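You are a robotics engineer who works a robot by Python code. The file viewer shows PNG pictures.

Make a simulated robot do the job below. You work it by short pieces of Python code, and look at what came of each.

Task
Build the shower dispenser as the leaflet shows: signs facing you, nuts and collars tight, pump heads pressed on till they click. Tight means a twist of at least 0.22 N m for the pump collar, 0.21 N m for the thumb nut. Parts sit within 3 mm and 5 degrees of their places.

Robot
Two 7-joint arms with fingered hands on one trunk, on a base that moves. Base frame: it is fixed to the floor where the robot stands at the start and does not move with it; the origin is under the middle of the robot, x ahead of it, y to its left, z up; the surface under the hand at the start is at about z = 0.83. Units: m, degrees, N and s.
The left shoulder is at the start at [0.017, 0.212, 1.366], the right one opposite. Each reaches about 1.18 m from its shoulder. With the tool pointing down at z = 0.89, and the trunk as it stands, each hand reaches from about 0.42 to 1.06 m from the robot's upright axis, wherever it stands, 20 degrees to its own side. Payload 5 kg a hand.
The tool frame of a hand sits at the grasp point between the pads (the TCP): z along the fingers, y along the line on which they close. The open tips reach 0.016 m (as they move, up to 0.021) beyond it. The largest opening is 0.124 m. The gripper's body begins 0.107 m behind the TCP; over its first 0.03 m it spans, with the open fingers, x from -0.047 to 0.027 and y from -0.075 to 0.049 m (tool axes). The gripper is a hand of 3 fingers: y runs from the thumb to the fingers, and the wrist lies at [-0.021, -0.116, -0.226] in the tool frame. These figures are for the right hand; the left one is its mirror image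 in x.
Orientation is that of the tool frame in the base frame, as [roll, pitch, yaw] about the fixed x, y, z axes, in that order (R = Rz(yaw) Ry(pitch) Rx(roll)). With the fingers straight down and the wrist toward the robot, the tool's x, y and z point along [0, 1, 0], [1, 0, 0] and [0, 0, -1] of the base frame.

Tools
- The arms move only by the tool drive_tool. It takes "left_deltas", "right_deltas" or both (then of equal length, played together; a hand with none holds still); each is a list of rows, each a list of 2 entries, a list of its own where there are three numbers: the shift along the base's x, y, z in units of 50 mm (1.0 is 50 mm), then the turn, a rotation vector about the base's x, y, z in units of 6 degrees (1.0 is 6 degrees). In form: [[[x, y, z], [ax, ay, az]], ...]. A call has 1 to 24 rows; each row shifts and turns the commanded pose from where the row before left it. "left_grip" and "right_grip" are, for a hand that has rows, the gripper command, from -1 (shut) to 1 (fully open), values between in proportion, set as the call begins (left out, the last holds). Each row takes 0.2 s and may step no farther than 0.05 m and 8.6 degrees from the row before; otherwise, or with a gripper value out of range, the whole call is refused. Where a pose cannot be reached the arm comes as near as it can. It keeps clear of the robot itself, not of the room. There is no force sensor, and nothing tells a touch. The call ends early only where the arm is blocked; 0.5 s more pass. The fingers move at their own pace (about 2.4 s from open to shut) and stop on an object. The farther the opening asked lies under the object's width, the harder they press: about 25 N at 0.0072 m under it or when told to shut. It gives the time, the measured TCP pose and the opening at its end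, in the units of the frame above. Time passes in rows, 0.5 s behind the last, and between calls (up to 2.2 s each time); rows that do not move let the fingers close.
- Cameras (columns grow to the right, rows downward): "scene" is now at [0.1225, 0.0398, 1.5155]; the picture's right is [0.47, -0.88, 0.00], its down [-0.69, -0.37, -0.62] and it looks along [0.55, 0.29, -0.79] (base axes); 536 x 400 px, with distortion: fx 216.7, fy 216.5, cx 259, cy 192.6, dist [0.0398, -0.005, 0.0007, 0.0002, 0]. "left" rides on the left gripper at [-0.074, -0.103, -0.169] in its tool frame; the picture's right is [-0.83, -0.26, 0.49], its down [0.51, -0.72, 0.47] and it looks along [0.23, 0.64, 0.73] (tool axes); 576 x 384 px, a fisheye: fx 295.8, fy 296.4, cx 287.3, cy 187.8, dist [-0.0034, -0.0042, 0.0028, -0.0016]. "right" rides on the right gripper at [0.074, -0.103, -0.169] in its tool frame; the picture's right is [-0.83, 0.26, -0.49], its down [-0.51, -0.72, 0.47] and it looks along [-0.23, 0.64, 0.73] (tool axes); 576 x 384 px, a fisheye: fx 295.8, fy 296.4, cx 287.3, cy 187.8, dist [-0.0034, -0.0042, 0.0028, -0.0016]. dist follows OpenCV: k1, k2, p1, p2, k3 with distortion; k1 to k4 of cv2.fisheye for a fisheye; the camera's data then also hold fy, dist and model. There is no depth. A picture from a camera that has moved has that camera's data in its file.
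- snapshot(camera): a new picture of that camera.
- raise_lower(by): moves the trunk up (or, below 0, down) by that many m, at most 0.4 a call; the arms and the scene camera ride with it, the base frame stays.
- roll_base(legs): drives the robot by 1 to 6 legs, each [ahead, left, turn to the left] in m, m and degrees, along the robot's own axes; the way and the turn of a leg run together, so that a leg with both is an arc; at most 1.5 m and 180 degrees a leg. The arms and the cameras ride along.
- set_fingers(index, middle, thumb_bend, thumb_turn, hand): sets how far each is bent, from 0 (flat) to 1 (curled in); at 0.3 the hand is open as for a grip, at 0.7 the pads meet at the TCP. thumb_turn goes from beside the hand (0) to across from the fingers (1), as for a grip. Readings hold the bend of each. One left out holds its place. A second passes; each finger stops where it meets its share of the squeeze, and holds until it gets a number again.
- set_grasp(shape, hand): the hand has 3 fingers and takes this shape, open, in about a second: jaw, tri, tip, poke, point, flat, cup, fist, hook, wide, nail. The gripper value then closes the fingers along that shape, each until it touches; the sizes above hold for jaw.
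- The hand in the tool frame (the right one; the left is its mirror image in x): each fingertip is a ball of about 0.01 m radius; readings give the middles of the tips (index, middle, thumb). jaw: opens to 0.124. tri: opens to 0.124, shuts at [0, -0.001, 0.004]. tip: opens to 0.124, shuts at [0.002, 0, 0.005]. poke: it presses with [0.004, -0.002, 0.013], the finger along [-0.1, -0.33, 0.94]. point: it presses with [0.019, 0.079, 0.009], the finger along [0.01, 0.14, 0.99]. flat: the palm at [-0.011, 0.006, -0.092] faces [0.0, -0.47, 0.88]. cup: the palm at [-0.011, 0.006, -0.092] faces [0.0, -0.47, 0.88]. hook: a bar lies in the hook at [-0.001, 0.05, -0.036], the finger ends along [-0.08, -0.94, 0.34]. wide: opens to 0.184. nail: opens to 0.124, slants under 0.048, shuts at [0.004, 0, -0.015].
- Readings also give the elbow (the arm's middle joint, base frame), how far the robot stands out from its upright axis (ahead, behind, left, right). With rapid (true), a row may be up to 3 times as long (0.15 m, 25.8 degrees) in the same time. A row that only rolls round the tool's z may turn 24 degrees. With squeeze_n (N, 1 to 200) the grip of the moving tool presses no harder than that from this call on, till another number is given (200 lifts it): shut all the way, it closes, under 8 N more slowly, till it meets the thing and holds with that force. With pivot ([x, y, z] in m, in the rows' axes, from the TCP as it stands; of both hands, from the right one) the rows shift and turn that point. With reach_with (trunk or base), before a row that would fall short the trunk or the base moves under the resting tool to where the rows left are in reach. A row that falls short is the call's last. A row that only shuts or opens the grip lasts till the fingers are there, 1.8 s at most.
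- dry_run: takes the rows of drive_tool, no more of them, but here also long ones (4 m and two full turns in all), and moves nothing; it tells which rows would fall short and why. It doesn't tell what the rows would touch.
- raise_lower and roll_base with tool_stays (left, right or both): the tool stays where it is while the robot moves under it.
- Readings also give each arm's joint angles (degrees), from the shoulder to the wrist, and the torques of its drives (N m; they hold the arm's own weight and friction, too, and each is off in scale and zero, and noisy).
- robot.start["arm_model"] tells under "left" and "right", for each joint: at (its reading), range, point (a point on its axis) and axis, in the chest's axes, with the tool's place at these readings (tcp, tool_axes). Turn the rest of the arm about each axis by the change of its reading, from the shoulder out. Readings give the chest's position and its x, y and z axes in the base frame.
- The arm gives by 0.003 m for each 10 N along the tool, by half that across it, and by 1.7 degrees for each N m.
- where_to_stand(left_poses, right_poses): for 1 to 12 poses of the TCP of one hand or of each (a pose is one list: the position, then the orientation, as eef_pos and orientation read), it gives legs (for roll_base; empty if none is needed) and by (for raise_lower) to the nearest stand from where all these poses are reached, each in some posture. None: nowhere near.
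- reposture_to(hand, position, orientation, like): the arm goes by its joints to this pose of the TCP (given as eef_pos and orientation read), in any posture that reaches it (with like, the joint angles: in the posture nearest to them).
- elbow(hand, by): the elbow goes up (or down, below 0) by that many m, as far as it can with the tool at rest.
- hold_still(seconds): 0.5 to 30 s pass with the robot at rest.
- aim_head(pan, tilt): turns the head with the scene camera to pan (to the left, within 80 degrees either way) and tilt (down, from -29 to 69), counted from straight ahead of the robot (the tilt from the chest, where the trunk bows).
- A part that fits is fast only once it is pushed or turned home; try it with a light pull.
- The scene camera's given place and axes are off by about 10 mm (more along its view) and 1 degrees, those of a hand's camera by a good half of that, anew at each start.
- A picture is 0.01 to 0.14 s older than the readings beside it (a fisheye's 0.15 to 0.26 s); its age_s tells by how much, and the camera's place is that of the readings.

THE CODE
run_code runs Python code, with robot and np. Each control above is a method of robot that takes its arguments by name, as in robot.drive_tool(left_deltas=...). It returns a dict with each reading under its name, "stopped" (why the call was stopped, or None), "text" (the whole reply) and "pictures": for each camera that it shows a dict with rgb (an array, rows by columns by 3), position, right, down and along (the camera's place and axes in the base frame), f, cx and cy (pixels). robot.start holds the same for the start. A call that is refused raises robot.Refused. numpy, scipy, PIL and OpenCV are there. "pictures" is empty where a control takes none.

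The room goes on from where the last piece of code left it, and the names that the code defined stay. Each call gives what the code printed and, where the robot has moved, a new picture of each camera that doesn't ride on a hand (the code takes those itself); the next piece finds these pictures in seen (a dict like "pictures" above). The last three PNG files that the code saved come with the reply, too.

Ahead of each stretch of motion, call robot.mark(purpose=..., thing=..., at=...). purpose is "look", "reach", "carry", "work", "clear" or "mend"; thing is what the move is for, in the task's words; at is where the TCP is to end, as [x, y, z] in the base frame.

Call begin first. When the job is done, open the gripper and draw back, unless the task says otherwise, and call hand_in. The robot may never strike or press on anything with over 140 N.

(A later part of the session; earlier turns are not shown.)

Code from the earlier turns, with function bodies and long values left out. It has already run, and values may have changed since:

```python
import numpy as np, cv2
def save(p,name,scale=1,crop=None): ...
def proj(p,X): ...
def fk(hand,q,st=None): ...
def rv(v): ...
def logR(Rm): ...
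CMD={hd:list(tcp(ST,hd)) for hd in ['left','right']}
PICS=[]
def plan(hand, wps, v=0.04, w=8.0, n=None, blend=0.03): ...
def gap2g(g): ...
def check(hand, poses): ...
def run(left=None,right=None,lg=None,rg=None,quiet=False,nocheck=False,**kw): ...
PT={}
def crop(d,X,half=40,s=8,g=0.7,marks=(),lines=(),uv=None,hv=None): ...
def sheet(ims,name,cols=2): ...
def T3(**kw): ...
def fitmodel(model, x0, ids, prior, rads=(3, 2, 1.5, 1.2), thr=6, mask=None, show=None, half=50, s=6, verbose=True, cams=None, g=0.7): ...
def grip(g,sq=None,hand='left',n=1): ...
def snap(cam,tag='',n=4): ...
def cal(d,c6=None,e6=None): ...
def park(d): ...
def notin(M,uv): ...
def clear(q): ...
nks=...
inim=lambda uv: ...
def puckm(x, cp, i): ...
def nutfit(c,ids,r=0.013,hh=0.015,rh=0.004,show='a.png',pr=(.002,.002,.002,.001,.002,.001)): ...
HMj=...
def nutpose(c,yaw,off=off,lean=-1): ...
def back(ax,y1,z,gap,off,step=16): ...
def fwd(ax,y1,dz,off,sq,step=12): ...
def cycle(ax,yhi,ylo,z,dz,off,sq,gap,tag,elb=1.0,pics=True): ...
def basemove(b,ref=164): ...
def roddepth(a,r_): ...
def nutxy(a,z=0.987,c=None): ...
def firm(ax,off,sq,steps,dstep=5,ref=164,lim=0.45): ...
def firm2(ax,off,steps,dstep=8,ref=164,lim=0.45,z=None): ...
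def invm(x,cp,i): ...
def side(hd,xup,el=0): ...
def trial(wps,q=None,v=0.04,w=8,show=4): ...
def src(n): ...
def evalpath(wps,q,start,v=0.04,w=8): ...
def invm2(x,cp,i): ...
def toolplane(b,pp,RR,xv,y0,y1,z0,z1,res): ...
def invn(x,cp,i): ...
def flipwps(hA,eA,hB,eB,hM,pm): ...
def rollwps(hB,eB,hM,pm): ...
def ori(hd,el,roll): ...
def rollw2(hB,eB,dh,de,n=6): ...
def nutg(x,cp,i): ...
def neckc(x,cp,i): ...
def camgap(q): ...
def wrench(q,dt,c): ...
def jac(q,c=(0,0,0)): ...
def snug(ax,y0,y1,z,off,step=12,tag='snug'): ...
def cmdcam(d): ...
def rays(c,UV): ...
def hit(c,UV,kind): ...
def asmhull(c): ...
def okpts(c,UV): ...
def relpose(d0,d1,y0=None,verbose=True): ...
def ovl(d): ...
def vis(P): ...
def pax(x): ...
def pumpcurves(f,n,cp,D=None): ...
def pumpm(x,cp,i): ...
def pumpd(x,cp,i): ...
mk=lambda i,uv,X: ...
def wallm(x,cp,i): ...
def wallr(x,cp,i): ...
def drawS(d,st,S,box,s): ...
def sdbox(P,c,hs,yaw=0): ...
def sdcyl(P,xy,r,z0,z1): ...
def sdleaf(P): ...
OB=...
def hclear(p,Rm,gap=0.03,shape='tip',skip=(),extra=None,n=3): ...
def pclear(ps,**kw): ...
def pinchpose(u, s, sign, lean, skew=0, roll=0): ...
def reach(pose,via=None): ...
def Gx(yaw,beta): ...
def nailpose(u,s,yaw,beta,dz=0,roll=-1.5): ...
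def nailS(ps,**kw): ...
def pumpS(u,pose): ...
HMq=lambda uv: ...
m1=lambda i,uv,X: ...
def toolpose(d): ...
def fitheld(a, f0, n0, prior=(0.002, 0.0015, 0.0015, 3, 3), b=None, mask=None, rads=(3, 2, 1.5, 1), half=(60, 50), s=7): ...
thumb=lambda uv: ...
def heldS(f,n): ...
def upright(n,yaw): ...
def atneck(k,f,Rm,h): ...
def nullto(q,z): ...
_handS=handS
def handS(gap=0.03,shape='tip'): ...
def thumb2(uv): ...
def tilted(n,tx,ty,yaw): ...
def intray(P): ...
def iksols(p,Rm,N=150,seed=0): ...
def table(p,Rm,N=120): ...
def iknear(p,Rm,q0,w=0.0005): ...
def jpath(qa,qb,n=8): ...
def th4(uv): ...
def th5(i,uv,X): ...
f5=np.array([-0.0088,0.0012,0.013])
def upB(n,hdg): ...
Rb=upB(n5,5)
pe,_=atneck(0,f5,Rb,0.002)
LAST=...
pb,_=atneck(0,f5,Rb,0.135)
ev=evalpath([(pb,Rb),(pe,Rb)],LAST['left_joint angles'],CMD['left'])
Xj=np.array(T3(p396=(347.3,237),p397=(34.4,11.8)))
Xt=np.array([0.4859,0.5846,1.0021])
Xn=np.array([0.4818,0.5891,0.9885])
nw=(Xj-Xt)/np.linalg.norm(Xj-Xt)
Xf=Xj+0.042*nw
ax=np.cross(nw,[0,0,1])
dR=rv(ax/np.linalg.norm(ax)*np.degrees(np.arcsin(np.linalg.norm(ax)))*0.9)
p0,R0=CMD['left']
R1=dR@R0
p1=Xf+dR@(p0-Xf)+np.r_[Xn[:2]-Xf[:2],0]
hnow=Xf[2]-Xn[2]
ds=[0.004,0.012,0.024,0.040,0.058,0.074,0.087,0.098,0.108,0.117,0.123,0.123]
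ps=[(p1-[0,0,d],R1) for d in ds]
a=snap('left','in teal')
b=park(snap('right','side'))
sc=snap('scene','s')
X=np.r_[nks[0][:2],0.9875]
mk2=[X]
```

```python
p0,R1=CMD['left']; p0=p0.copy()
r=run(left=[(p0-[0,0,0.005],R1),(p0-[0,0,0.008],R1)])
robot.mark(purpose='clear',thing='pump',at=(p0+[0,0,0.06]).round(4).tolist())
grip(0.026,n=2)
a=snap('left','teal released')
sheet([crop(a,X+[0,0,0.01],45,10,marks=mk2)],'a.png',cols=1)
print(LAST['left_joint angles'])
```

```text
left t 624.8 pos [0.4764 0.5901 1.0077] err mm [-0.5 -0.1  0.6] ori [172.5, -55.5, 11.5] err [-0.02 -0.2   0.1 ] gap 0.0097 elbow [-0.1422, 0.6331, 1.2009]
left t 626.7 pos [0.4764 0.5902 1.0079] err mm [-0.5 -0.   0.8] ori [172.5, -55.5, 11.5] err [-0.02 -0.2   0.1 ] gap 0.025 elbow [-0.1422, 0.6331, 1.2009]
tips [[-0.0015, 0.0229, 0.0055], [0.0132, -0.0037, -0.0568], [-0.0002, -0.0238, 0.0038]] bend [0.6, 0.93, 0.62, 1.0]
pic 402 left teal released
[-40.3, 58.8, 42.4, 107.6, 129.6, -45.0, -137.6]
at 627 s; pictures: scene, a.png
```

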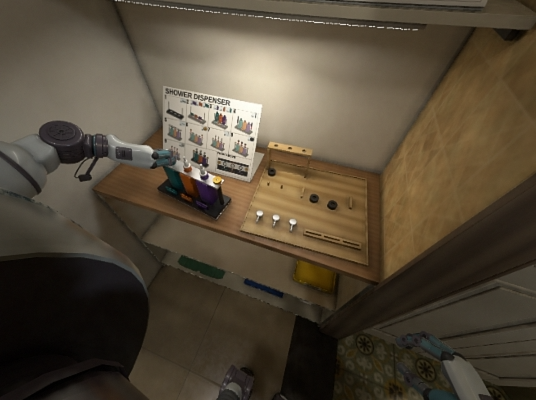

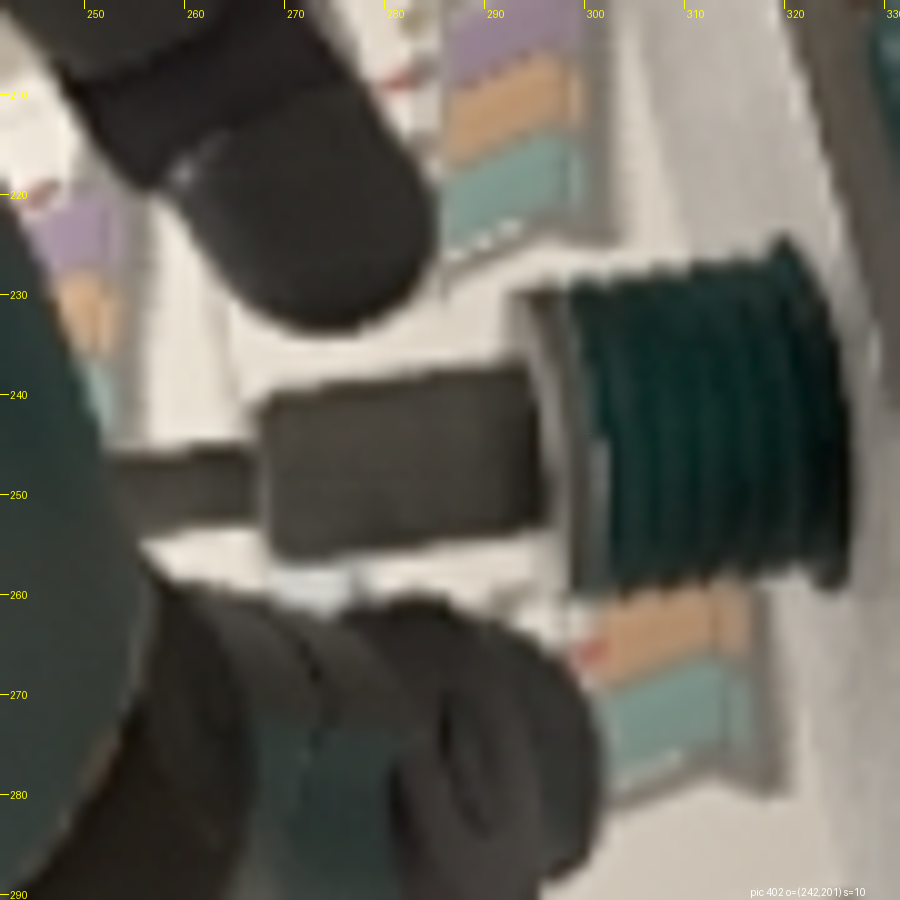

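```python
OB['pumpL']=lambda P: np.minimum(sdcyl(P,nks[0][:2],0.0075,0.9875,1.010),sdcyl(P,nks[0][:2],0.0035,0.9875,1.028))
print(handS(0.034,'jaw').round(4))
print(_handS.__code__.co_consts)
for k,own in ((0,'pumpL'),(1,'pumpM'),(2,'pumpR')):
    print(k)
    for yaw in range(-10,181,15):
        p,Rm=nutpose(np.r_[nks[k][:2],0.984],yaw)
        print('  ',yaw,hclear(p,Rm,0.034,'jaw',skip=(own,'neck%d'%k,'plate','bottles'),n=2))
```

```text
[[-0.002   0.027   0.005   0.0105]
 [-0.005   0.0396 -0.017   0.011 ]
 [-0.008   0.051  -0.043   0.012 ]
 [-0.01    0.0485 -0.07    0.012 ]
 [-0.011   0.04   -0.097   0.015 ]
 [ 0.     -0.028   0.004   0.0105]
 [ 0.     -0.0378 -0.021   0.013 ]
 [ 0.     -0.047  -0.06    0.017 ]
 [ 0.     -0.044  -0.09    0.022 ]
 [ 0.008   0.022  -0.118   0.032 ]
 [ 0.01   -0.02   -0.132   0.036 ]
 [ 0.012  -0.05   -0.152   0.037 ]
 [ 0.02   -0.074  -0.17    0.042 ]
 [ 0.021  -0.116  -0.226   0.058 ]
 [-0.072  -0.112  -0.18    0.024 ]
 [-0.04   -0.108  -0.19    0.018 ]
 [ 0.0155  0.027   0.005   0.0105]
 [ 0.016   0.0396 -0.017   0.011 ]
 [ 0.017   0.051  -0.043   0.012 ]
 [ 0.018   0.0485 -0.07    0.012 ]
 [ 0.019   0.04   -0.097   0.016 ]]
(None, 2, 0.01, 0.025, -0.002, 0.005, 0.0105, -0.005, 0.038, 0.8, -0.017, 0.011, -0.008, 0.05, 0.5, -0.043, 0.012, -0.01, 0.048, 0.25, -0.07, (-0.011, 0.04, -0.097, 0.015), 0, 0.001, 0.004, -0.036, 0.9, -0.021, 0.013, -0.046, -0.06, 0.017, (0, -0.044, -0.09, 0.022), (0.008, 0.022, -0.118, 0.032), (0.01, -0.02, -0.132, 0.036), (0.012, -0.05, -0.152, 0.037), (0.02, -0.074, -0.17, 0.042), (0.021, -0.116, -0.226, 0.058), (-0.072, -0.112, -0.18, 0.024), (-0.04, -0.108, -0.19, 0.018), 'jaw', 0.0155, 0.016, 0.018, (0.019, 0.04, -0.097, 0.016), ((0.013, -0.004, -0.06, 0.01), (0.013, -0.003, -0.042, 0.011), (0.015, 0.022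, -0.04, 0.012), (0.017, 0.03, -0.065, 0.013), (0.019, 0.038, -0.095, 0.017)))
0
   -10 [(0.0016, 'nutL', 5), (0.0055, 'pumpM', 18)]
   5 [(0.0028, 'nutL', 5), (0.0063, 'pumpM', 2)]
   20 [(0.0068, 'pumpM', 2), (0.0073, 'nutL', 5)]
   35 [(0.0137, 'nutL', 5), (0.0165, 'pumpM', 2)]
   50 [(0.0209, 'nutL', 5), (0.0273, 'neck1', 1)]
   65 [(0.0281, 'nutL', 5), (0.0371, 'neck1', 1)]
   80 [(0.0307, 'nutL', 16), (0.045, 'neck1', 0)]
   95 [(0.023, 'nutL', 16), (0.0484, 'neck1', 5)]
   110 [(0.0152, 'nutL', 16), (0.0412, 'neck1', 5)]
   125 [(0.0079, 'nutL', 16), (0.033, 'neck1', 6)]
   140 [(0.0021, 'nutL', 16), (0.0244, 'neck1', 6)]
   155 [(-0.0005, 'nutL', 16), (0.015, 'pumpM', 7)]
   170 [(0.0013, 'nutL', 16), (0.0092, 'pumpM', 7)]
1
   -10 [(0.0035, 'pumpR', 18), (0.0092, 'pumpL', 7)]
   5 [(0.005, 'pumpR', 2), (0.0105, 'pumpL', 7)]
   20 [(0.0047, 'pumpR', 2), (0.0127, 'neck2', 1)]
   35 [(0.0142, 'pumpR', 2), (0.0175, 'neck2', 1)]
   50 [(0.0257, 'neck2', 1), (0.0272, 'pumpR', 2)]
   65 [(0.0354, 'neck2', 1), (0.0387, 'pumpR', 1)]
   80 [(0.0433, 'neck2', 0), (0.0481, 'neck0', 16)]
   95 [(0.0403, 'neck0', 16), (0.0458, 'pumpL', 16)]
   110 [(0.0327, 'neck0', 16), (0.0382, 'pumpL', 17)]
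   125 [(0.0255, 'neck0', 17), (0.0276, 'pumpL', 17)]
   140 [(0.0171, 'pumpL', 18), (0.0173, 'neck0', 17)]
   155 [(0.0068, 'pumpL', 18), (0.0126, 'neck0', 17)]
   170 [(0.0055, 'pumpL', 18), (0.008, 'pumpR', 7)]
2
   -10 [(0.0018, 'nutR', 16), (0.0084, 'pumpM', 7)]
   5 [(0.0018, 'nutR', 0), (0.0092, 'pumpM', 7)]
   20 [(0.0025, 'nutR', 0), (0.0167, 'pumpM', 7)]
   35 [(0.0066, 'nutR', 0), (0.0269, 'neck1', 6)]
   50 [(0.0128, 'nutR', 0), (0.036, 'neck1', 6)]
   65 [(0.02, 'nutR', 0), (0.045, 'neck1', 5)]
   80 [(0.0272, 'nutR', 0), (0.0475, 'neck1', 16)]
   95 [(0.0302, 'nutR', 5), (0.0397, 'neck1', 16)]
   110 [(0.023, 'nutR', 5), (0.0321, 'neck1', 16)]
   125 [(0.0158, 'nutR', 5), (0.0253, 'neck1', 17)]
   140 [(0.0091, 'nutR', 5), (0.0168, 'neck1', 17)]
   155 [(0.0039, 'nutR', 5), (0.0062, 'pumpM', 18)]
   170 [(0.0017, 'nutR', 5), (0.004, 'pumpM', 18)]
at 627 s; pictures: none, as the robot has not moved
```

```python
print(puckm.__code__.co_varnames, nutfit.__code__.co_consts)
c2=nutfit(np.array([0.670,0.1035,0.8537]),[384,390],r=0.015,hh=0.016,rh=0.0068,show='a.png')
c3=nutfit(np.array([0.6745,0.0345,0.8537]),[384,390],r=0.015,hh=0.016,rh=0.0068,show='b.png')
print(c2,c3)
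```

```text
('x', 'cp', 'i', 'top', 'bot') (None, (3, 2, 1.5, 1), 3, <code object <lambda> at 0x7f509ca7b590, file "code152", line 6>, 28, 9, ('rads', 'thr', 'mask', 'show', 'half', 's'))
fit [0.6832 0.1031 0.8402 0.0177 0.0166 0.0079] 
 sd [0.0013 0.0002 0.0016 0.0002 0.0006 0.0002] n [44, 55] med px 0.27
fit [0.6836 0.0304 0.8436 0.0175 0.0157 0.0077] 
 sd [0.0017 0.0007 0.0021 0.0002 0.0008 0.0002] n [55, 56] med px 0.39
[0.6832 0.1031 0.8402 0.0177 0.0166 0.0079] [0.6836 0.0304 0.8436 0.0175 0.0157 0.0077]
at 627 s; pictures: a.png, b.png
```

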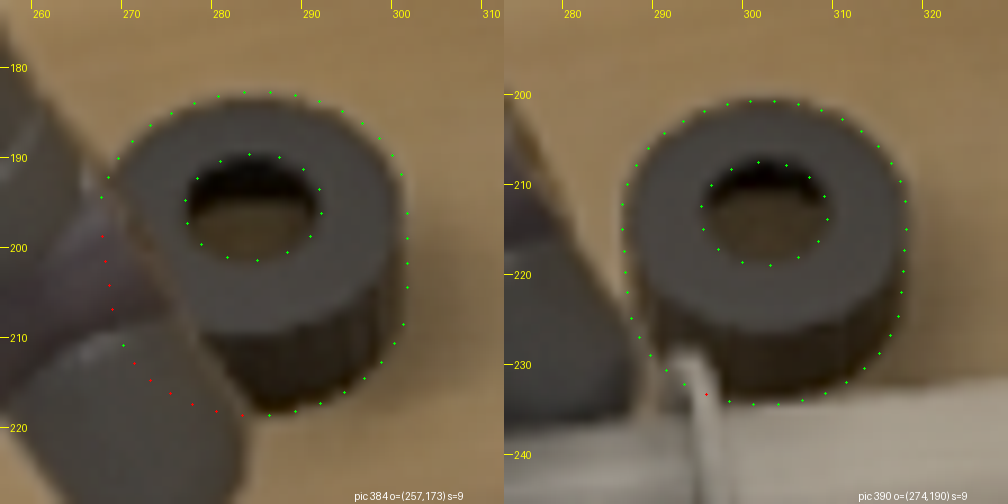

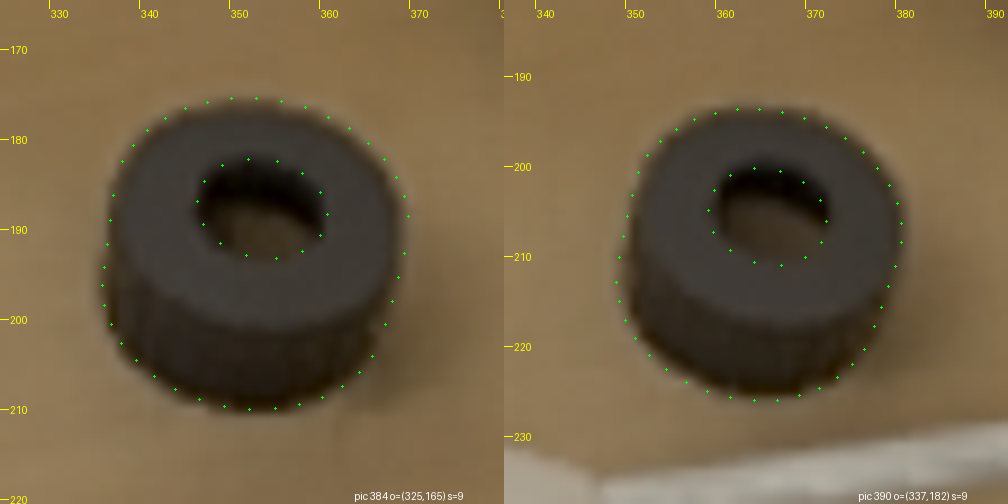

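```python
pr=(0.003,0.003,0.00005,0.002,0.002,0.001)
c2=nutfit(np.array([0.670,0.1035,0.8537]),[384,390],r=0.016,hh=0.0157,rh=0.0072,show='a.png',pr=pr)
c3=nutfit(np.array([0.6745,0.0345,0.8537]),[384,390],r=0.016,hh=0.0157,rh=0.0072,show='b.png',pr=pr)
print(T3(p384=(284.5,195.5),p390=(302.5,213.2),p391=(207,92.5),p392=(313.8,196.2)))
print(T3(p384=(353.5,187.7),p390=(366,205.5),p391=(235,97.3),p392=(332.4,202.5)))
print(PT['col1'])
ids=[i for i in range(max(PICS)-200,max(PICS)) if i in PICS] if hasattr(PICS,'keys') else range(len(PICS)-200,len(PICS))
cands=[]
for i in ids:
    d=PICS[i]
    if d['rgb'].shape[1]!=576: continue
    c=cal(d); X=np.array([PT['col1']]); uv=proj(c,X); dist=np.linalg.norm(X[0]-c['position'])
    if (X[0]-c['position'])@np.array(c['along'])>0 and 20<uv[0,0]<555 and 20<uv[0,1]<365 and notin(HMj,uv).all() and dist<0.45: cands.append((round(float(dist),3),i))
print(sorted(cands)[:14])
```

```text
fit [0.6721 0.1034 0.8537 0.0164 0.0157 0.0073] 
 sd [0.0002 0.0001 0.0001 0.0001 0.0007 0.0002] n [45, 46] med px 0.27
fit [0.6751 0.0339 0.8537 0.0168 0.0152 0.0073] 
 sd [0.0002 0.0001 0.0001 0.0001 0.0005 0.0002] n [54, 50] med px 0.25
[0.6727 0.1043 0.8537] [[-0.9, -0.4], [-0.1, 0.6], [-0.0, -0.0], [0.3, 0.1]]
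[0.6727 0.1043 0.8537]
[0.6759 0.0342 0.8537] [[-0.6, -0.6], [-0.4, 0.3], [0.0, -0.2], [0.2, 0.2]]
[0.6759 0.0342 0.8537]
[0.721  0.3067 0.853 ]
[(0.298, 338), (0.298, 340), (0.311, 341), (0.32, 336), (0.345, 335), (0.404, 343), (0.424, 287), (0.425, 210), (0.426, 206), (0.426, 208), (0.426, 213), (0.426, 216), (0.427, 204), (0.438, 288)]
at 627 s; pictures: a.png, b.png
```

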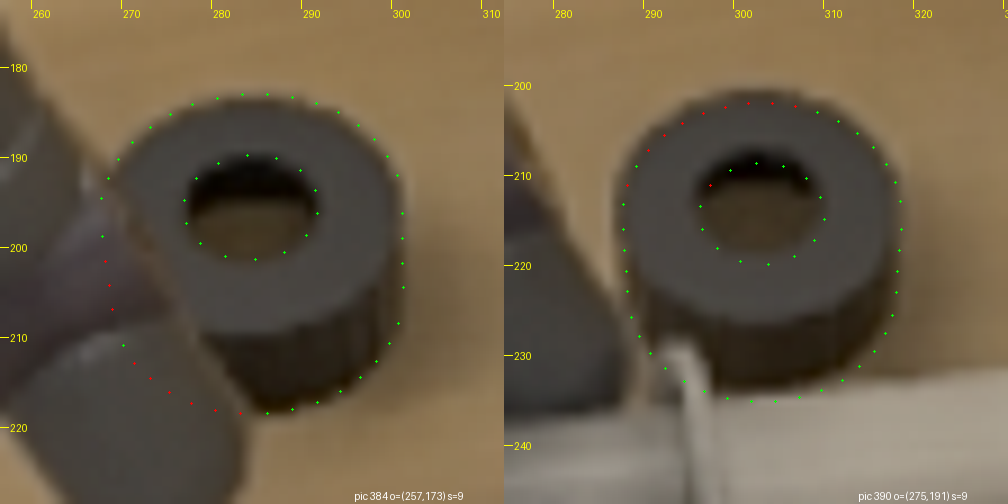

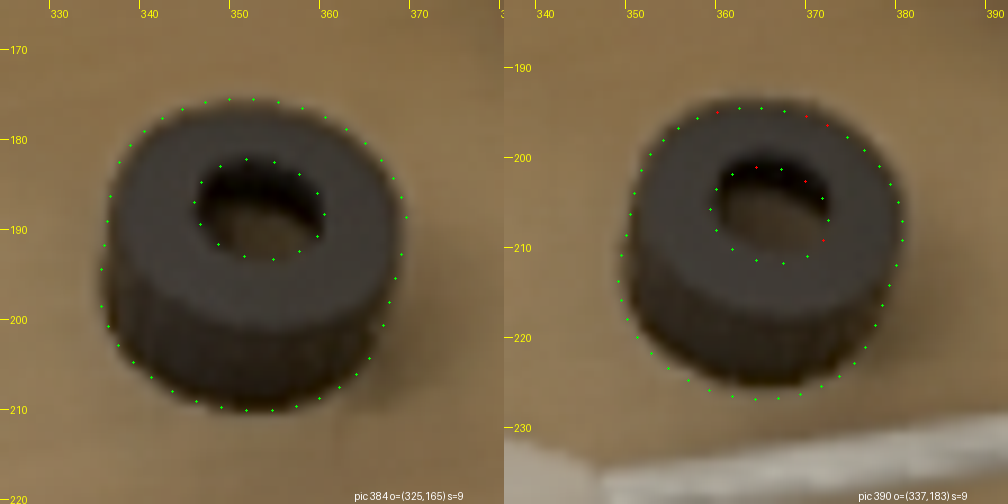

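```python
c1=nutfit(np.array([0.721,0.3067,0.8537]),[338,341,336],r=0.0163,hh=0.0155,rh=0.0073,show='a.png',pr=(0.003,0.003,0.00005,0.0005,0.0005,0.0005))
COL={1:np.r_[c1[:2],0.8537],2:np.array([0.6725,0.1040,0.8537]),3:np.array([0.6756,0.0341,0.8537])}
for k in (1,2,3):
    OB['col%d'%k]=(lambda c:(lambda P: sdcyl(P,c[:2],0.0163,0.838,0.8537)))(COL[k])
for k in (1,2,3):
    print('collar',k)
    for yaw in range(0,200,15):
        p,Rm=nutpose(COL[k]-[0,0,0.002],yaw,off=np.array([0.003,0,0.0045]))
        print('  ',yaw,hclear(p,Rm,0.042,'jaw',skip=('col%d'%k,'table'),n=2))
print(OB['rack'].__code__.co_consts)
save(PICS[338],'b.png',2)
```

```text
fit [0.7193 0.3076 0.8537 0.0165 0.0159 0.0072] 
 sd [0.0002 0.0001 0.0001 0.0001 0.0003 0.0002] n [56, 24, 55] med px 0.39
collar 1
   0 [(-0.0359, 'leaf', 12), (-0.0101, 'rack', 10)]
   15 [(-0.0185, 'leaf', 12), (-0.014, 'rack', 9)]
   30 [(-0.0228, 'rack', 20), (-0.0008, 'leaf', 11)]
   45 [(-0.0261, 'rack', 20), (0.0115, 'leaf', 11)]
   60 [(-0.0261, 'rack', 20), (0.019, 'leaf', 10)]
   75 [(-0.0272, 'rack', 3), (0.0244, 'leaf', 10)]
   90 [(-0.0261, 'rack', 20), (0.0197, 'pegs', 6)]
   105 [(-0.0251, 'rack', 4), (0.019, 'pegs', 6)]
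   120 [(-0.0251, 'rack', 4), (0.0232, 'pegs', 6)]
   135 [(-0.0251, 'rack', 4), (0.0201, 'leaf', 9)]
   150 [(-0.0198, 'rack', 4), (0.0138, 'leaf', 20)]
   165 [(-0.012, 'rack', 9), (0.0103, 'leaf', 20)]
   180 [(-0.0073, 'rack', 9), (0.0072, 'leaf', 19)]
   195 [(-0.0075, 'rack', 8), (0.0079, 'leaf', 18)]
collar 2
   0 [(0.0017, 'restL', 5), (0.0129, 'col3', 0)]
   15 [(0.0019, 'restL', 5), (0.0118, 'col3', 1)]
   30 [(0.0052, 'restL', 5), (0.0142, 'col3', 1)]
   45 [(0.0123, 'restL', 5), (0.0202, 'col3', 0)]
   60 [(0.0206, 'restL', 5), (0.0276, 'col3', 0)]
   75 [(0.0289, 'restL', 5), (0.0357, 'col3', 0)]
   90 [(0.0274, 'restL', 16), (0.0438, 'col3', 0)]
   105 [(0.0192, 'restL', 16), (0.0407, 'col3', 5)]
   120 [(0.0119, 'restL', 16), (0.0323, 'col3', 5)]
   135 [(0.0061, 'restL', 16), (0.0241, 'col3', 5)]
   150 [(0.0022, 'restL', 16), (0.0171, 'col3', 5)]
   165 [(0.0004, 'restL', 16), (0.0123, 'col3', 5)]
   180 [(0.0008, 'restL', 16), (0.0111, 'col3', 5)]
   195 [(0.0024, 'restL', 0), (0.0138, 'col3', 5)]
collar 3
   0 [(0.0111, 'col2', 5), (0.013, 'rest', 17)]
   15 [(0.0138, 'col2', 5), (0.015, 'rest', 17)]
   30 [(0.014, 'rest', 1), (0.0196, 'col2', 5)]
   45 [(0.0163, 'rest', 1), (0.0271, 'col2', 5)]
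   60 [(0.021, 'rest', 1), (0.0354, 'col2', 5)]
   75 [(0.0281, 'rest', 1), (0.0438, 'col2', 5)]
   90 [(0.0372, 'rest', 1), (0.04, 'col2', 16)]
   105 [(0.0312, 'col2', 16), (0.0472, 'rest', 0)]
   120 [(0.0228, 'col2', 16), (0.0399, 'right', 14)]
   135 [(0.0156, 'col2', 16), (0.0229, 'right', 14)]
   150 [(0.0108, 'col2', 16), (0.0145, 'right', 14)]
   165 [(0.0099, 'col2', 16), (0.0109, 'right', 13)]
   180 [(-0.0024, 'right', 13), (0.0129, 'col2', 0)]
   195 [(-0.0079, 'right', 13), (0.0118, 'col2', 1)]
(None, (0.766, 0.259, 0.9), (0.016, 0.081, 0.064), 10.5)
at 627 s; pictures: a.png, b.png
```

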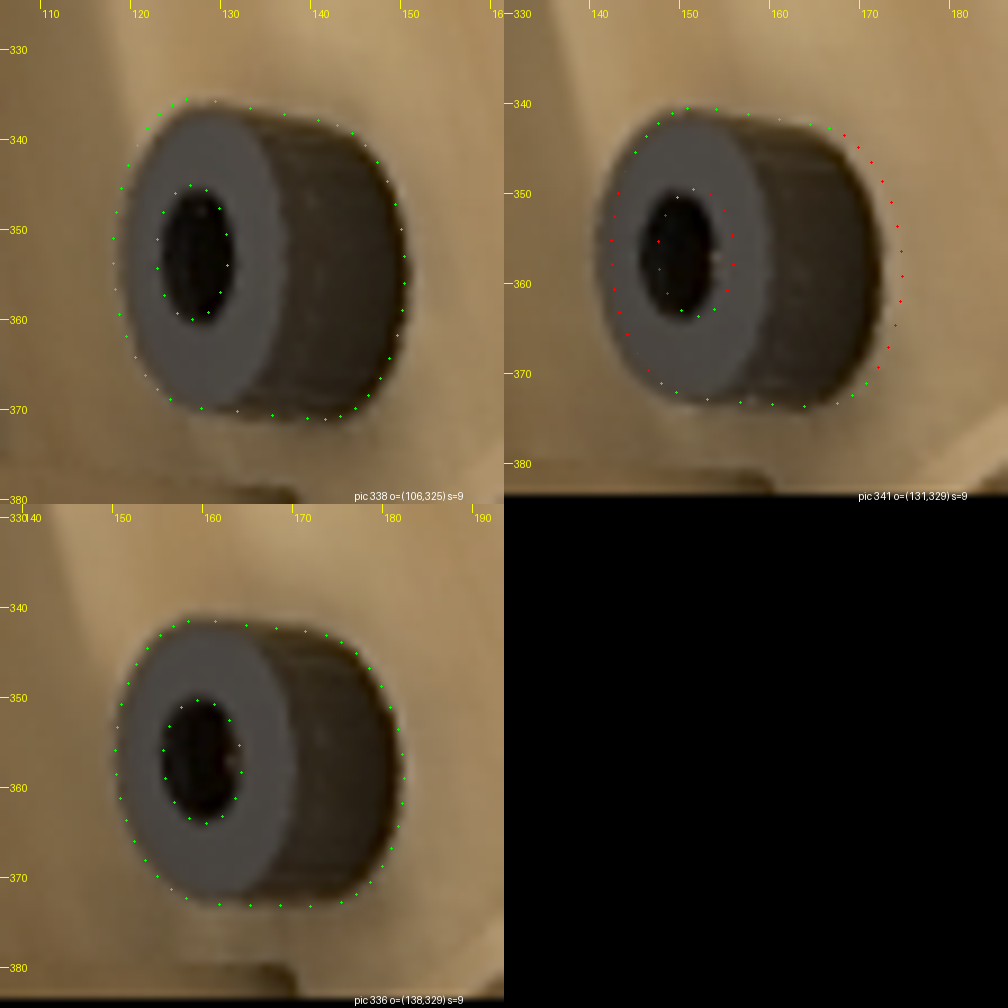

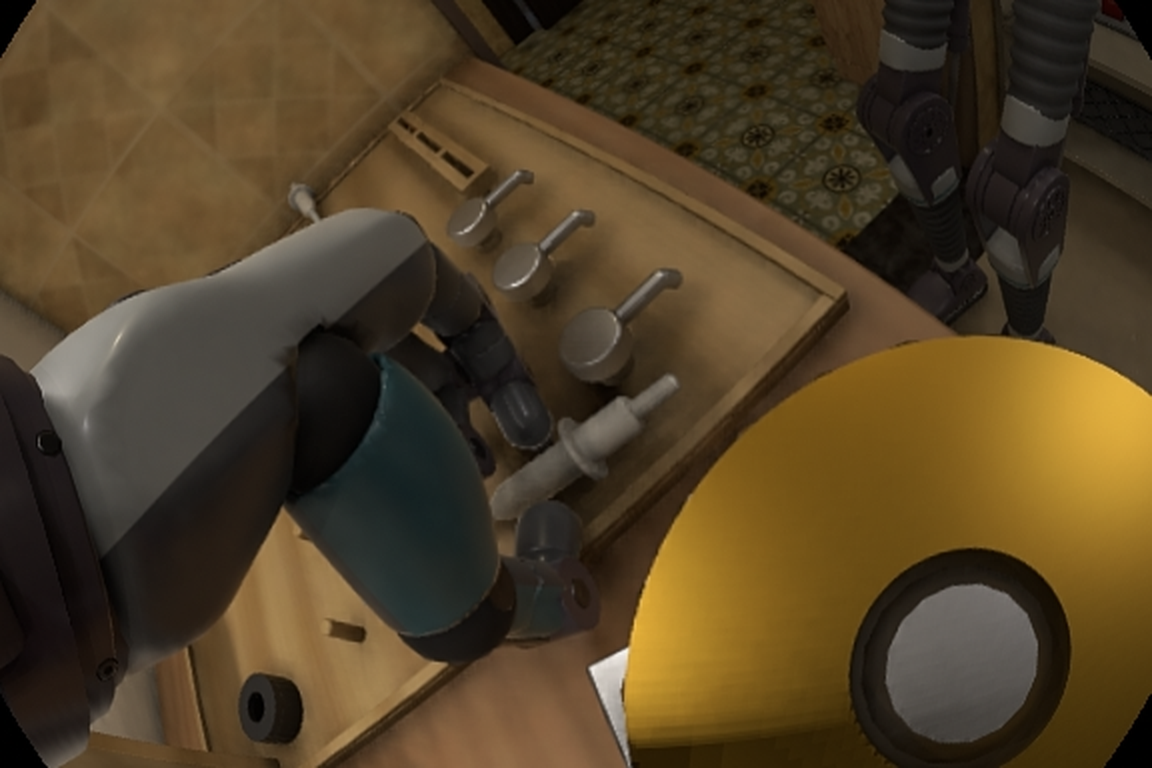

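```python
offc=np.array([0.003,0,0.0045])
pgc,Rgc=nutpose(COL[2]-[0,0,0.0022],85,off=offc); print(pgc)
p0,R0=CMD['left']; p0=p0.copy()
def sl(t): return rv(t*logR(Rgc@R0.T))@R0
wps=[(p0+[-0.004,0,0.03],R0),(p0+[0.0,-0.01,0.085],sl(0.04)),(np.array([0.555,0.42,1.11]),sl(0.4)),(np.array([0.645,0.20,1.0]),sl(0.85)),(pgc+[0,0.0,0.07],Rgc)]
ps=plan('left',wps)
ev=evalpath(wps,LAST['left_joint angles'],CMD['left']); print(ev[0]); print(ev[1][::2].round())
print(pclear(ps,gap=0.03,shape='tip'))
```

```text
[0.6722 0.101  0.856 ]
{'marg': np.float64(0.0), 'q6': np.float64(21.0), 'elb': (np.float64(1.21), np.float64(1.44)), 'err': np.float64(0.007), 'cl': array([0.16, 0.09, 0.06, 0.22]), 'trav': np.float64(609.0), 'n': 18}
[[ -42.   59.   45.  109.  129.  -46. -136.]
 [ -48.   61.   55.  115.  126.  -42. -121.]
 [ -61.   70.   61.  123.  110.  -25.  -86.]
 [ -64.   80.   64.  129.   67.  -24.  -25.]
 [ -61.   92.   57.  131.   39.  -32.   19.]
 [ -65.  105.   56.  129.   29.  -41.   47.]
 [ -65.  119.   53.  125.   29.  -48.   69.]
 [ -65.  133.   49.  119.   32.  -49.   87.]
 [ -65.  146.   43.  112.   35.  -47.  103.]]
[(0.0071, 'pumpL', 0, 0), (0.0204, 'nutL', 5, 0), (0.0206, 'neck0', 0, 0), (0.0244, 'pumpM', 1, 0)]
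at 627 s; pictures: none, as the robot has not moved
```

```python
pU=p0+[-0.004,0,0.10]
ev=evalpath([(p0+[-0.003,0,0.03],R0),(pU,R0)],LAST['left_joint angles'],CMD['left']); qa=ev[1][-1]
for pT in (pgc+[0,0,0.10],pgc+[-0.01,0.01,0.15],pgc+[-0.02,0.02,0.2]):
    qb=iknear(pT,Rgc,np.array([40,35,-38,115,25,-88,52.]))
    J=jpath(qa,qb,24)
    print(pT.round(3),qa.round(),qb.round(),fk('left',qb)[2][3].round(2))
    print(pclear(J,gap=0.03,shape='tip'), np.min([clear(qa+(qb-qa)*t) for t in np.linspace(0,1,17)],axis=0))
    ev=evalpath([(pgc,Rgc)],qb,[pT,Rgc]); print(ev[0],ev[1][-1].round())
for p,Rm in J[::3]: print(p.round(3))
```

```text
[0.672 0.101 0.956] [ -46.   60.   57.  112.  128.  -49. -127.] [ 45.  32. -43. 112.  23. -84.  43.] [0.28 0.45 1.04]
[(-0.0326, 'bottles', 17, 9), (-0.0307, 'pumpR', 12, 12), (-0.0214, 'nutR', 10, 12), (-0.0163, 'plate', 8, 11)] [-0.0188  0.1568  0.0833  0.1031]
{'marg': np.float64(32.0), 'q6': np.float64(74.0), 'elb': (np.float64(1.01), np.float64(1.03)), 'err': np.float64(0.0), 'cl': array([0.06, 0.17, 0.34, 0.09]), 'trav': np.float64(27.0), 'n': 4} [ 40.  32. -46. 106.  17. -74.  44.]
[0.662 0.111 1.006] [ -46.   60.   57.  112.  128.  -49. -127.] [ 47.  34. -41. 116.  26. -89.  43.] [0.29 0.46 1.06]
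[(-0.0308, 'bottles', 0, 7), (-0.0233, 'nutR', 8, 12), (-0.0162, 'pumpR', 10, 10), (-0.0146, 'neck2', 18, 7)] [0.0087 0.1232 0.0833 0.1118]
{'marg': np.float64(27.0), 'q6': np.float64(74.0), 'elb': (np.float64(1.01), np.float64(1.05)), 'err': np.float64(0.0), 'cl': array([0.06, 0.13, 0.33, 0.09]), 'trav': np.float64(44.0), 'n': 5} [ 40.  32. -46. 106.  17. -74.  44.]
[0.652 0.121 1.056] [ -46.   60.   57.  112.  128.  -49. -127.] [ 50.  35. -39. 119.  30. -94.  43.] [0.3  0.47 1.07]
[(-0.0285, 'bottles', 5, 10), (-0.0181, 'nutR', 7, 12), (-0.0143, 'pumpR', 18, 7), (-0.0135, 'neck2', 0, 6)] [0.0375 0.0989 0.0833 0.1195]
{'marg': np.float64(22.0), 'q6': np.float64(74.0), 'elb': (np.float64(1.01), np.float64(1.07)), 'err': np.float64(0.0), 'cl': array([0.06, 0.1 , 0.33, 0.09]), 'trav': np.float64(63.0), 'n': 7} [ 40.  32. -46. 106.  17. -74.  44.]
[0.469 0.577 1.086]
[0.461 0.529 1.02 ]
[0.465 0.471 0.97 ]
[0.482 0.407 0.94 ]
[0.508 0.342 0.93 ]
[0.543 0.277 0.941]
[0.583 0.215 0.969]
[0.625 0.157 1.016]
at 627 s; pictures: none, as the robot has not moved
```

```python
qn=np.array(LAST['left_joint angles'])
pU=p0+[-0.004,0,0.07]
qU=evalpath([(p0+[-0.003,0,0.03],R0),(pU,R0)],qn,CMD['left'])[1][-1]
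for ez in (None,1.12,1.05,0.98):
    qs=qU if ez is None else nullto(qU,ez)
    qs=qs[0] if isinstance(qs,tuple) else qs
    for (t1,t2) in ((0.15,0.7),(0.4,0.85),(0.7,0.95),(0.95,1.0)):
        wps=[(np.array([0.54,0.47,1.11]),sl(t1)),(np.array([0.635,0.23,1.03]),sl(t2)),(pgc+[0,0.0,0.07],Rgc)]
        ev=evalpath(wps,qs,[pU,R0]); d=ev[0]
        print(ez,t1,t2,'marg',d['marg'],'q6',d['q6'],'elb',np.round(d['elb'],2),'err',d['err'],d['cl'],'trav',d['trav'],ev[1][-1].round())
```

```text
None 0.15 0.7 marg 0.0 q6 18.0 elb [1.23 1.44] err 0.007 [0.15 0.09 0.06 0.22] trav 593.0 [-66. 147.  43. 111.  36. -47. 104.]
None 0.4 0.85 marg 0.0 q6 23.0 elb [1.23 1.44] err 0.007 [0.17 0.09 0.06 0.22] trav 561.0 [-65. 147.  43. 111.  36. -46. 105.]
None 0.7 0.95 marg 0.0 q6 25.0 elb [1.23 1.44] err 0.007 [0.18 0.09 0.06 0.22] trav 553.0 [-66. 146.  44. 111.  36. -47. 104.]
None 0.95 1.0 marg 0.0 q6 25.0 elb [1.23 1.44] err 0.007 [0.19 0.09 0.06 0.22] trav 558.0 [-65. 147.  43. 111.  36. -46. 105.]
1.12 0.15 0.7 marg 14.0 q6 31.0 elb [0.97 1.25] err 0.0 [0.08 0.16 0.07 0.08] trav 581.0 [ 36.  23. -31. 110.  15. -85.  32.]
1.12 0.4 0.85 marg 0.0 q6 30.0 elb [1.13 1.48] err 0.007 [0.17 0.09 0.06 0.22] trav 630.0 [-66. 146.  44. 111.  36. -47. 104.]
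1.12 0.7 0.95 marg 0.0 q6 40.0 elb [1.13 1.48] err 0.007 [0.18 0.09 0.06 0.22] trav 570.0 [-66. 146.  44. 111.  36. -47. 104.]
1.12 0.95 1.0 marg 0.0 q6 42.0 elb [1.13 1.48] err 0.007 [0.19 0.09 0.06 0.22] trav 560.0 [-65. 147.  43. 111.  36. -46. 105.]
1.05 0.15 0.7 marg 14.0 q6 55.0 elb [0.93 1.07] err 0.0 [0.1  0.16 0.14 0.08] trav 463.0 [ 30.  11. -19. 110.   6. -88.  17.]
1.05 0.4 0.85 marg 14.0 q6 58.0 elb [0.95 1.1 ] err 0.0 [0.09 0.14 0.14 0.08] trav 469.0 [ 33.  18. -26. 110.  12. -87.  26.]
1.05 0.7 0.95 marg 16.0 q6 59.0 elb [0.98 1.13] err 0.0 [0.08 0.12 0.12 0.08] trav 489.0 [ 37.  25. -33. 110.  16. -85.  33.]
1.05 0.95 1.0 marg 18.0 q6 60.0 elb [1.   1.16] err 0.0 [0.07 0.11 0.11 0.09] trav 503.0 [ 39.  28. -38. 110.  18. -83.  38.]
0.98 0.15 0.7 marg 14.0 q6 78.0 elb [0.91 0.98] err 0.0 [0.12 0.16 0.14 0.09] trav 381.0 [ 26.  -5.  -6. 110.  -4. -88.  -0.]
0.98 0.4 0.85 marg 14.0 q6 80.0 elb [0.92 0.98] err 0.0 [0.11 0.14 0.14 0.08] trav 389.0 [ 27.   2. -12. 110.   1. -89.   8.]
0.98 0.7 0.95 marg 16.0 q6 81.0 elb [0.93 0.99] err 0.0 [0.1  0.12 0.14 0.08] trav 402.0 [ 29.   9. -17. 110.   5. -88.  15.]
0.98 0.95 1.0 marg 15.0 q6 81.0 elb [0.94 1.  ] err 0.0 [0.1  0.11 0.14 0.08] trav 412.0 [ 30.  13. -21. 110.   8. -88.  20.]
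at 627 s; pictures: none, as the robot has not moved
```

```python
robot.mark(purpose='clear',thing='pump',at=pU.round(4).tolist())
r=run(left=[(p0+np.array(d),R0) for d in [(-0.001,0,0.010),(-0.003,0,0.030),(-0.004,0,0.055),(-0.004,0,0.07)]])
robot.mark(purpose='reach',thing='pump collar',at=pgc.round(4).tolist())
LAST=robot.elbow(hand='left',by=1.04-LAST['left_elbow'][2])
print(LAST['left_elbow'],LAST['left_joint angles'],LAST['left_eef_pos'])
LAST=robot.set_grasp(shape='jaw',hand='left')
phc=pgc+[0,0.0,0.045]
wps=[(np.array([0.54,0.47,1.115]),sl(0.62)),(np.array([0.635,0.23,1.03]),sl(0.95)),(pgc+[-0.005,0.012,0.085],Rgc),(phc,Rgc)]
ev=evalpath(wps,LAST['left_joint angles'],CMD['left']); print(ev[0]); print(ev[1][::3].round())
ps=plan('left',wps); print(pclear(ps[:8],gap=0.12,shape='jaw'),pclear(ps,gap=0.06,shape='jaw'))
print(check('left',ps))
```

```text
left t 627.9 pos [0.4742 0.589  1.0789] err mm [ 1.3 -1.2  1.8] ori [172.7, -55.4, 11.4] err [ 0.07 -0.08  0.16] gap 0.025 elbow [-0.1506, 0.6416, 1.2241]
[-0.0875, 0.546, 1.0395] [-11.5, 40.9, 47.8, 111.2, 102.4, -74.5, -115.6] [0.4732, 0.5905, 1.0759]
{'marg': np.float64(15.0), 'q6': np.float64(63.0), 'elb': (np.float64(0.96), np.float64(1.09)), 'err': np.float64(0.0), 'cl': array([0.09, 0.12, 0.14, 0.08]), 'trav': np.float64(479.0), 'n': 20}
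[[ -12.   41.   47.  113.  100.  -72. -110.]
 [ -11.   46.   41.  122.   84.  -63.  -71.]
 [  -3.   52.   30.  127.   66.  -66.  -30.]
 [  13.   53.    7.  129.   50.  -73.   -1.]
 [  29.   42.  -12.  125.   35.  -86.   16.]
 [  34.   30.  -22.  119.   23.  -90.   26.]
 [  34.   22.  -29.  110.   14.  -85.   30.]]
[(0.0393, 'pumpL', 5, 3), (0.042, 'pumpM', 0, 0), (0.0722, 'pumpR', 0, 1), (0.0726, 'nutL', 5, 0)] [(0.0387, 'col2', 0, 20), (0.0403, 'pumpL', 5, 1), (0.0454, 'pumpM', 0, 0), (0.0518, 'rack', 17, 17)]
(True, 'every row is in reach')
at 632 s; pictures: scene
```

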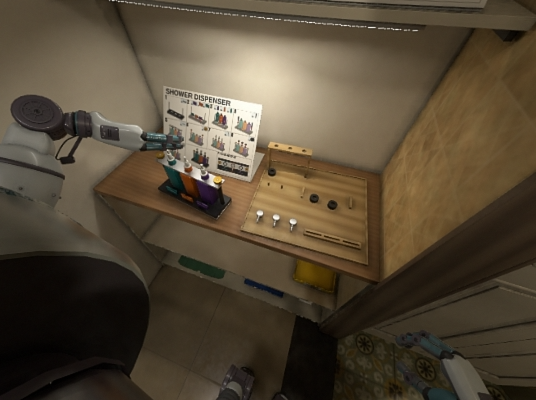

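```python
r=run(left=ps+[ps[-1]],lg=gap2g(0.044))
print(LAST['left_joint angles'],LAST['left_fingertips'])
a=snap('left','hover col2'); b=park(snap('right','side')); sc=snap('scene','s')
save(a,'a.png',2)
X=np.r_[nks[1][:2],1.0]
sheet([crop(b,X,30,13),crop(sc,X,30,13)],'b.png',cols=2)
```

```text
left t 638.4 pos [0.6729 0.1004 0.902 ] err mm [ 0.7 -0.6  1. ] ori [179.2, -0.1, 84.9] err [ 0.12  0.19 -0.1 ] gap 0.0456 elbow [0.2201, 0.3653, 0.9573]
[32.7, 20.8, -28.9, 108.6, 12.5, -83.2, 28.6] [[-0.0089, 0.0315, 0.0054], [0.0163, 0.0324, 0.0047], [0.0003, -0.0334, 0.0032]]
pic 403 left hover col2
pic 404 right side
pic 405 scene s
at 638 s; pictures: scene, a.png, b.png
```

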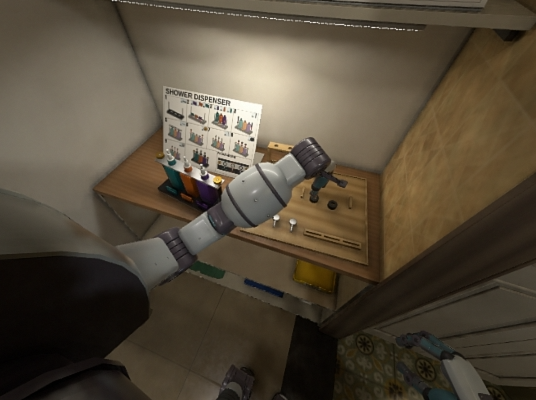

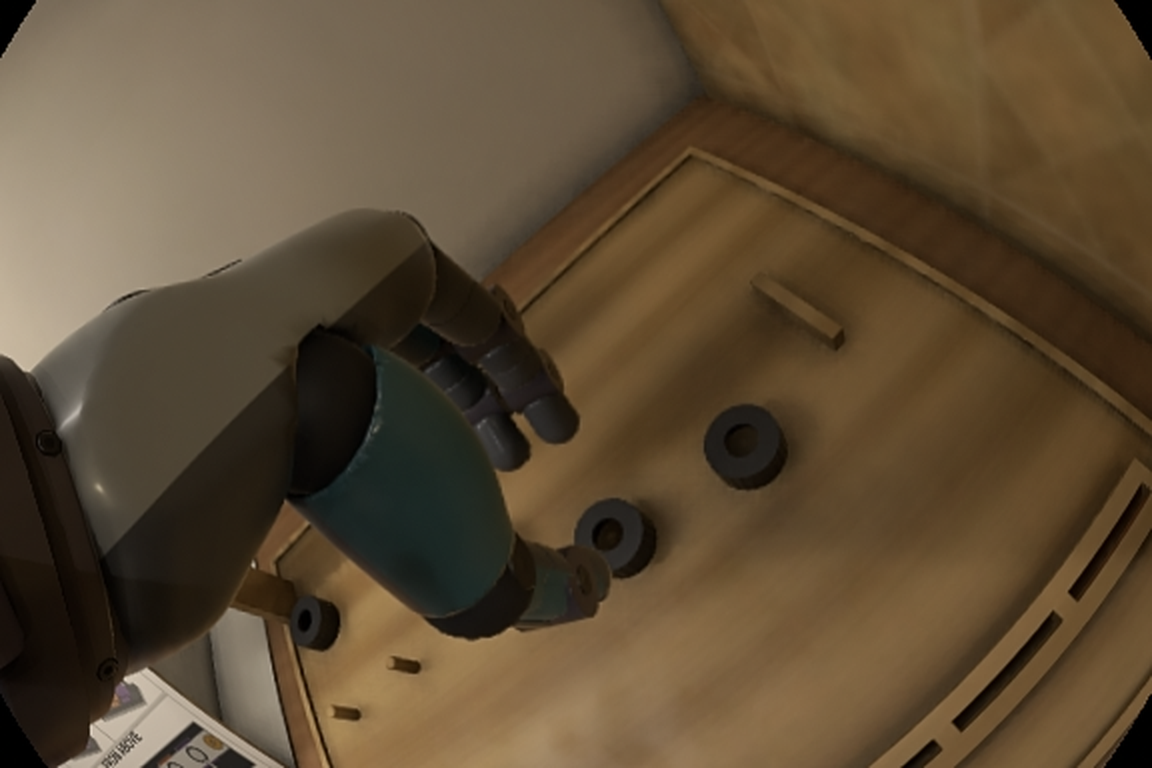

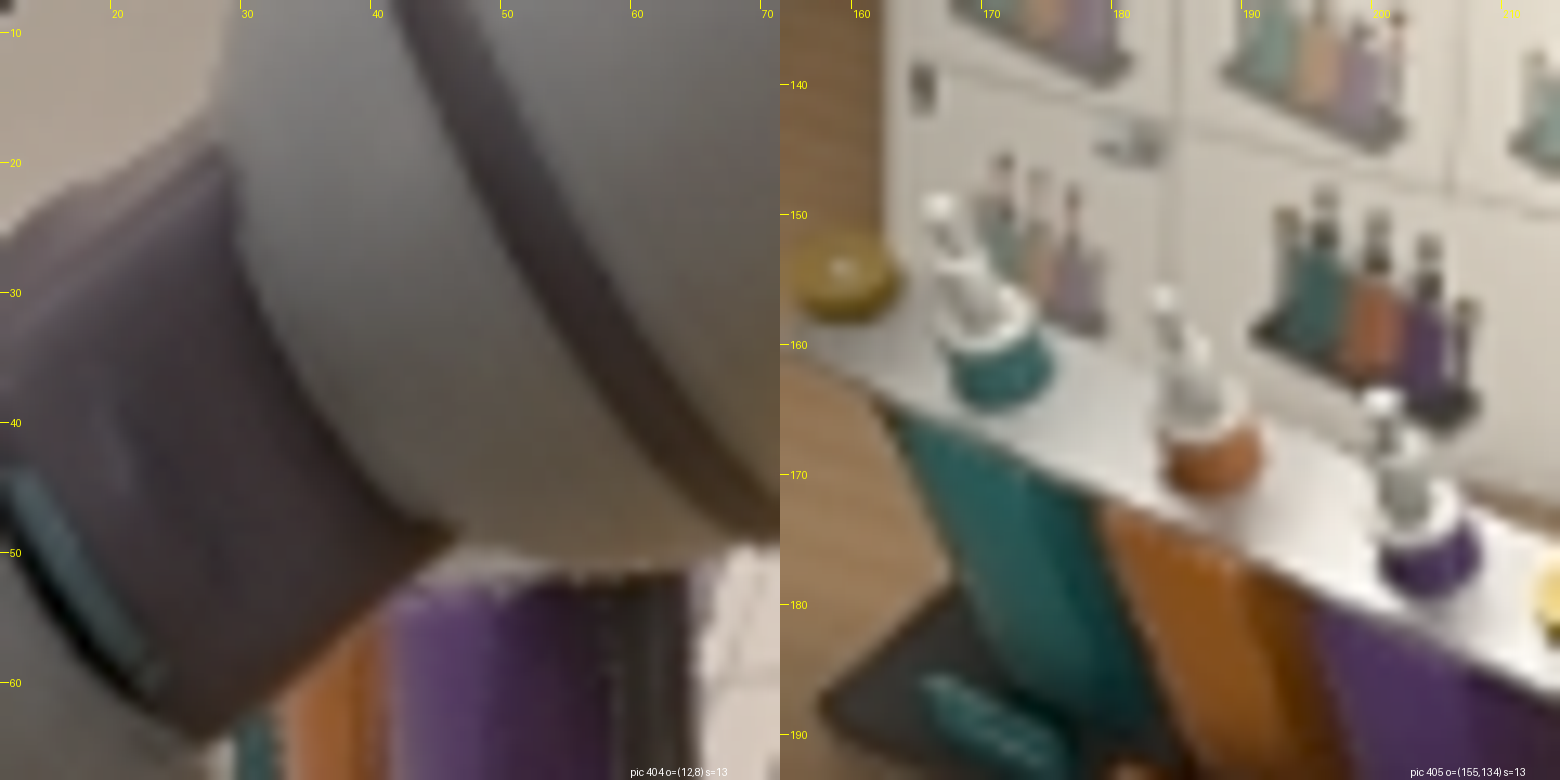

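```python
def mk3(i,uv,X): return inim(uv)&~((uv[:,0]<308)&(uv[:,1]>270))
x=fitmodel(puckm,np.r_[COL[2],0.0164,0.0155,0.0073],[403],prior=np.array([.003,.003,.00005,.0003,.0003,.0003]),mask=mk3,rads=(3,2,1.5,1),thr=3,show='a.png',half=28,s=12)
x3=fitmodel(puckm,np.r_[COL[3],0.0164,0.0155,0.0073],[403],prior=np.array([.003,.003,.00005,.0003,.0003,.0003]),mask=mk3,rads=(3,2,1.5,1),thr=3)
print(x[:2]-COL[2][:2],x3[:2]-COL[3][:2])
cc=np.r_[(x[:2]+COL[2][:2])/2,0.8537]
pgc,Rgc=nutpose(cc-[0,0,0.0022],85,off=np.array([0.003,-0.0012,0.0045]))
pc=pgc-[0.0007,-0.0003,0.0012]
p0=CMD['left'][0].copy()
ps=[(p0+(pc-p0)*t,Rgc) for t in (0.25,0.52,0.75,0.9,0.97,1.0,1.0)]
r=run(left=ps,lg=gap2g(0.040))
print(pgc,np.array(LAST['left_eef_pos'])-pgc)
a=snap('left','at col2'); b=park(snap('right','side'))
sheet([crop(a,cc,45,10),crop(b,cc,30,15)],'b.png',cols=2)
```

```text
fit [0.6708 0.1026 0.8537 0.0166 0.0155 0.0075] 
 sd [0.0001 0.0001 0.     0.0001 0.0003 0.0001] n [40] med px 0.1
fit [0.6737 0.0332 0.8537 0.0167 0.0154 0.0076] 
 sd [0.0001 0.0001 0.     0.0001 0.0003 0.0002] n [56] med px 0.12
[-0.0017 -0.0014] [-0.0019 -0.0009]
left t 639.9 pos [0.6714 0.1001 0.8551] err mm [-0.4 -0.4  0.3] ori [179.2, -0.1, 84.9] err [ 0.12  0.19 -0.1 ] gap 0.0395 elbow [0.1982, 0.3645, 0.9514]
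[0.6725 0.1002 0.856 ] [-0.0011 -0.0001 -0.0009]
pic 406 left at col2
pic 407 right side
at 640 s; pictures: scene, a.png, b.png
```

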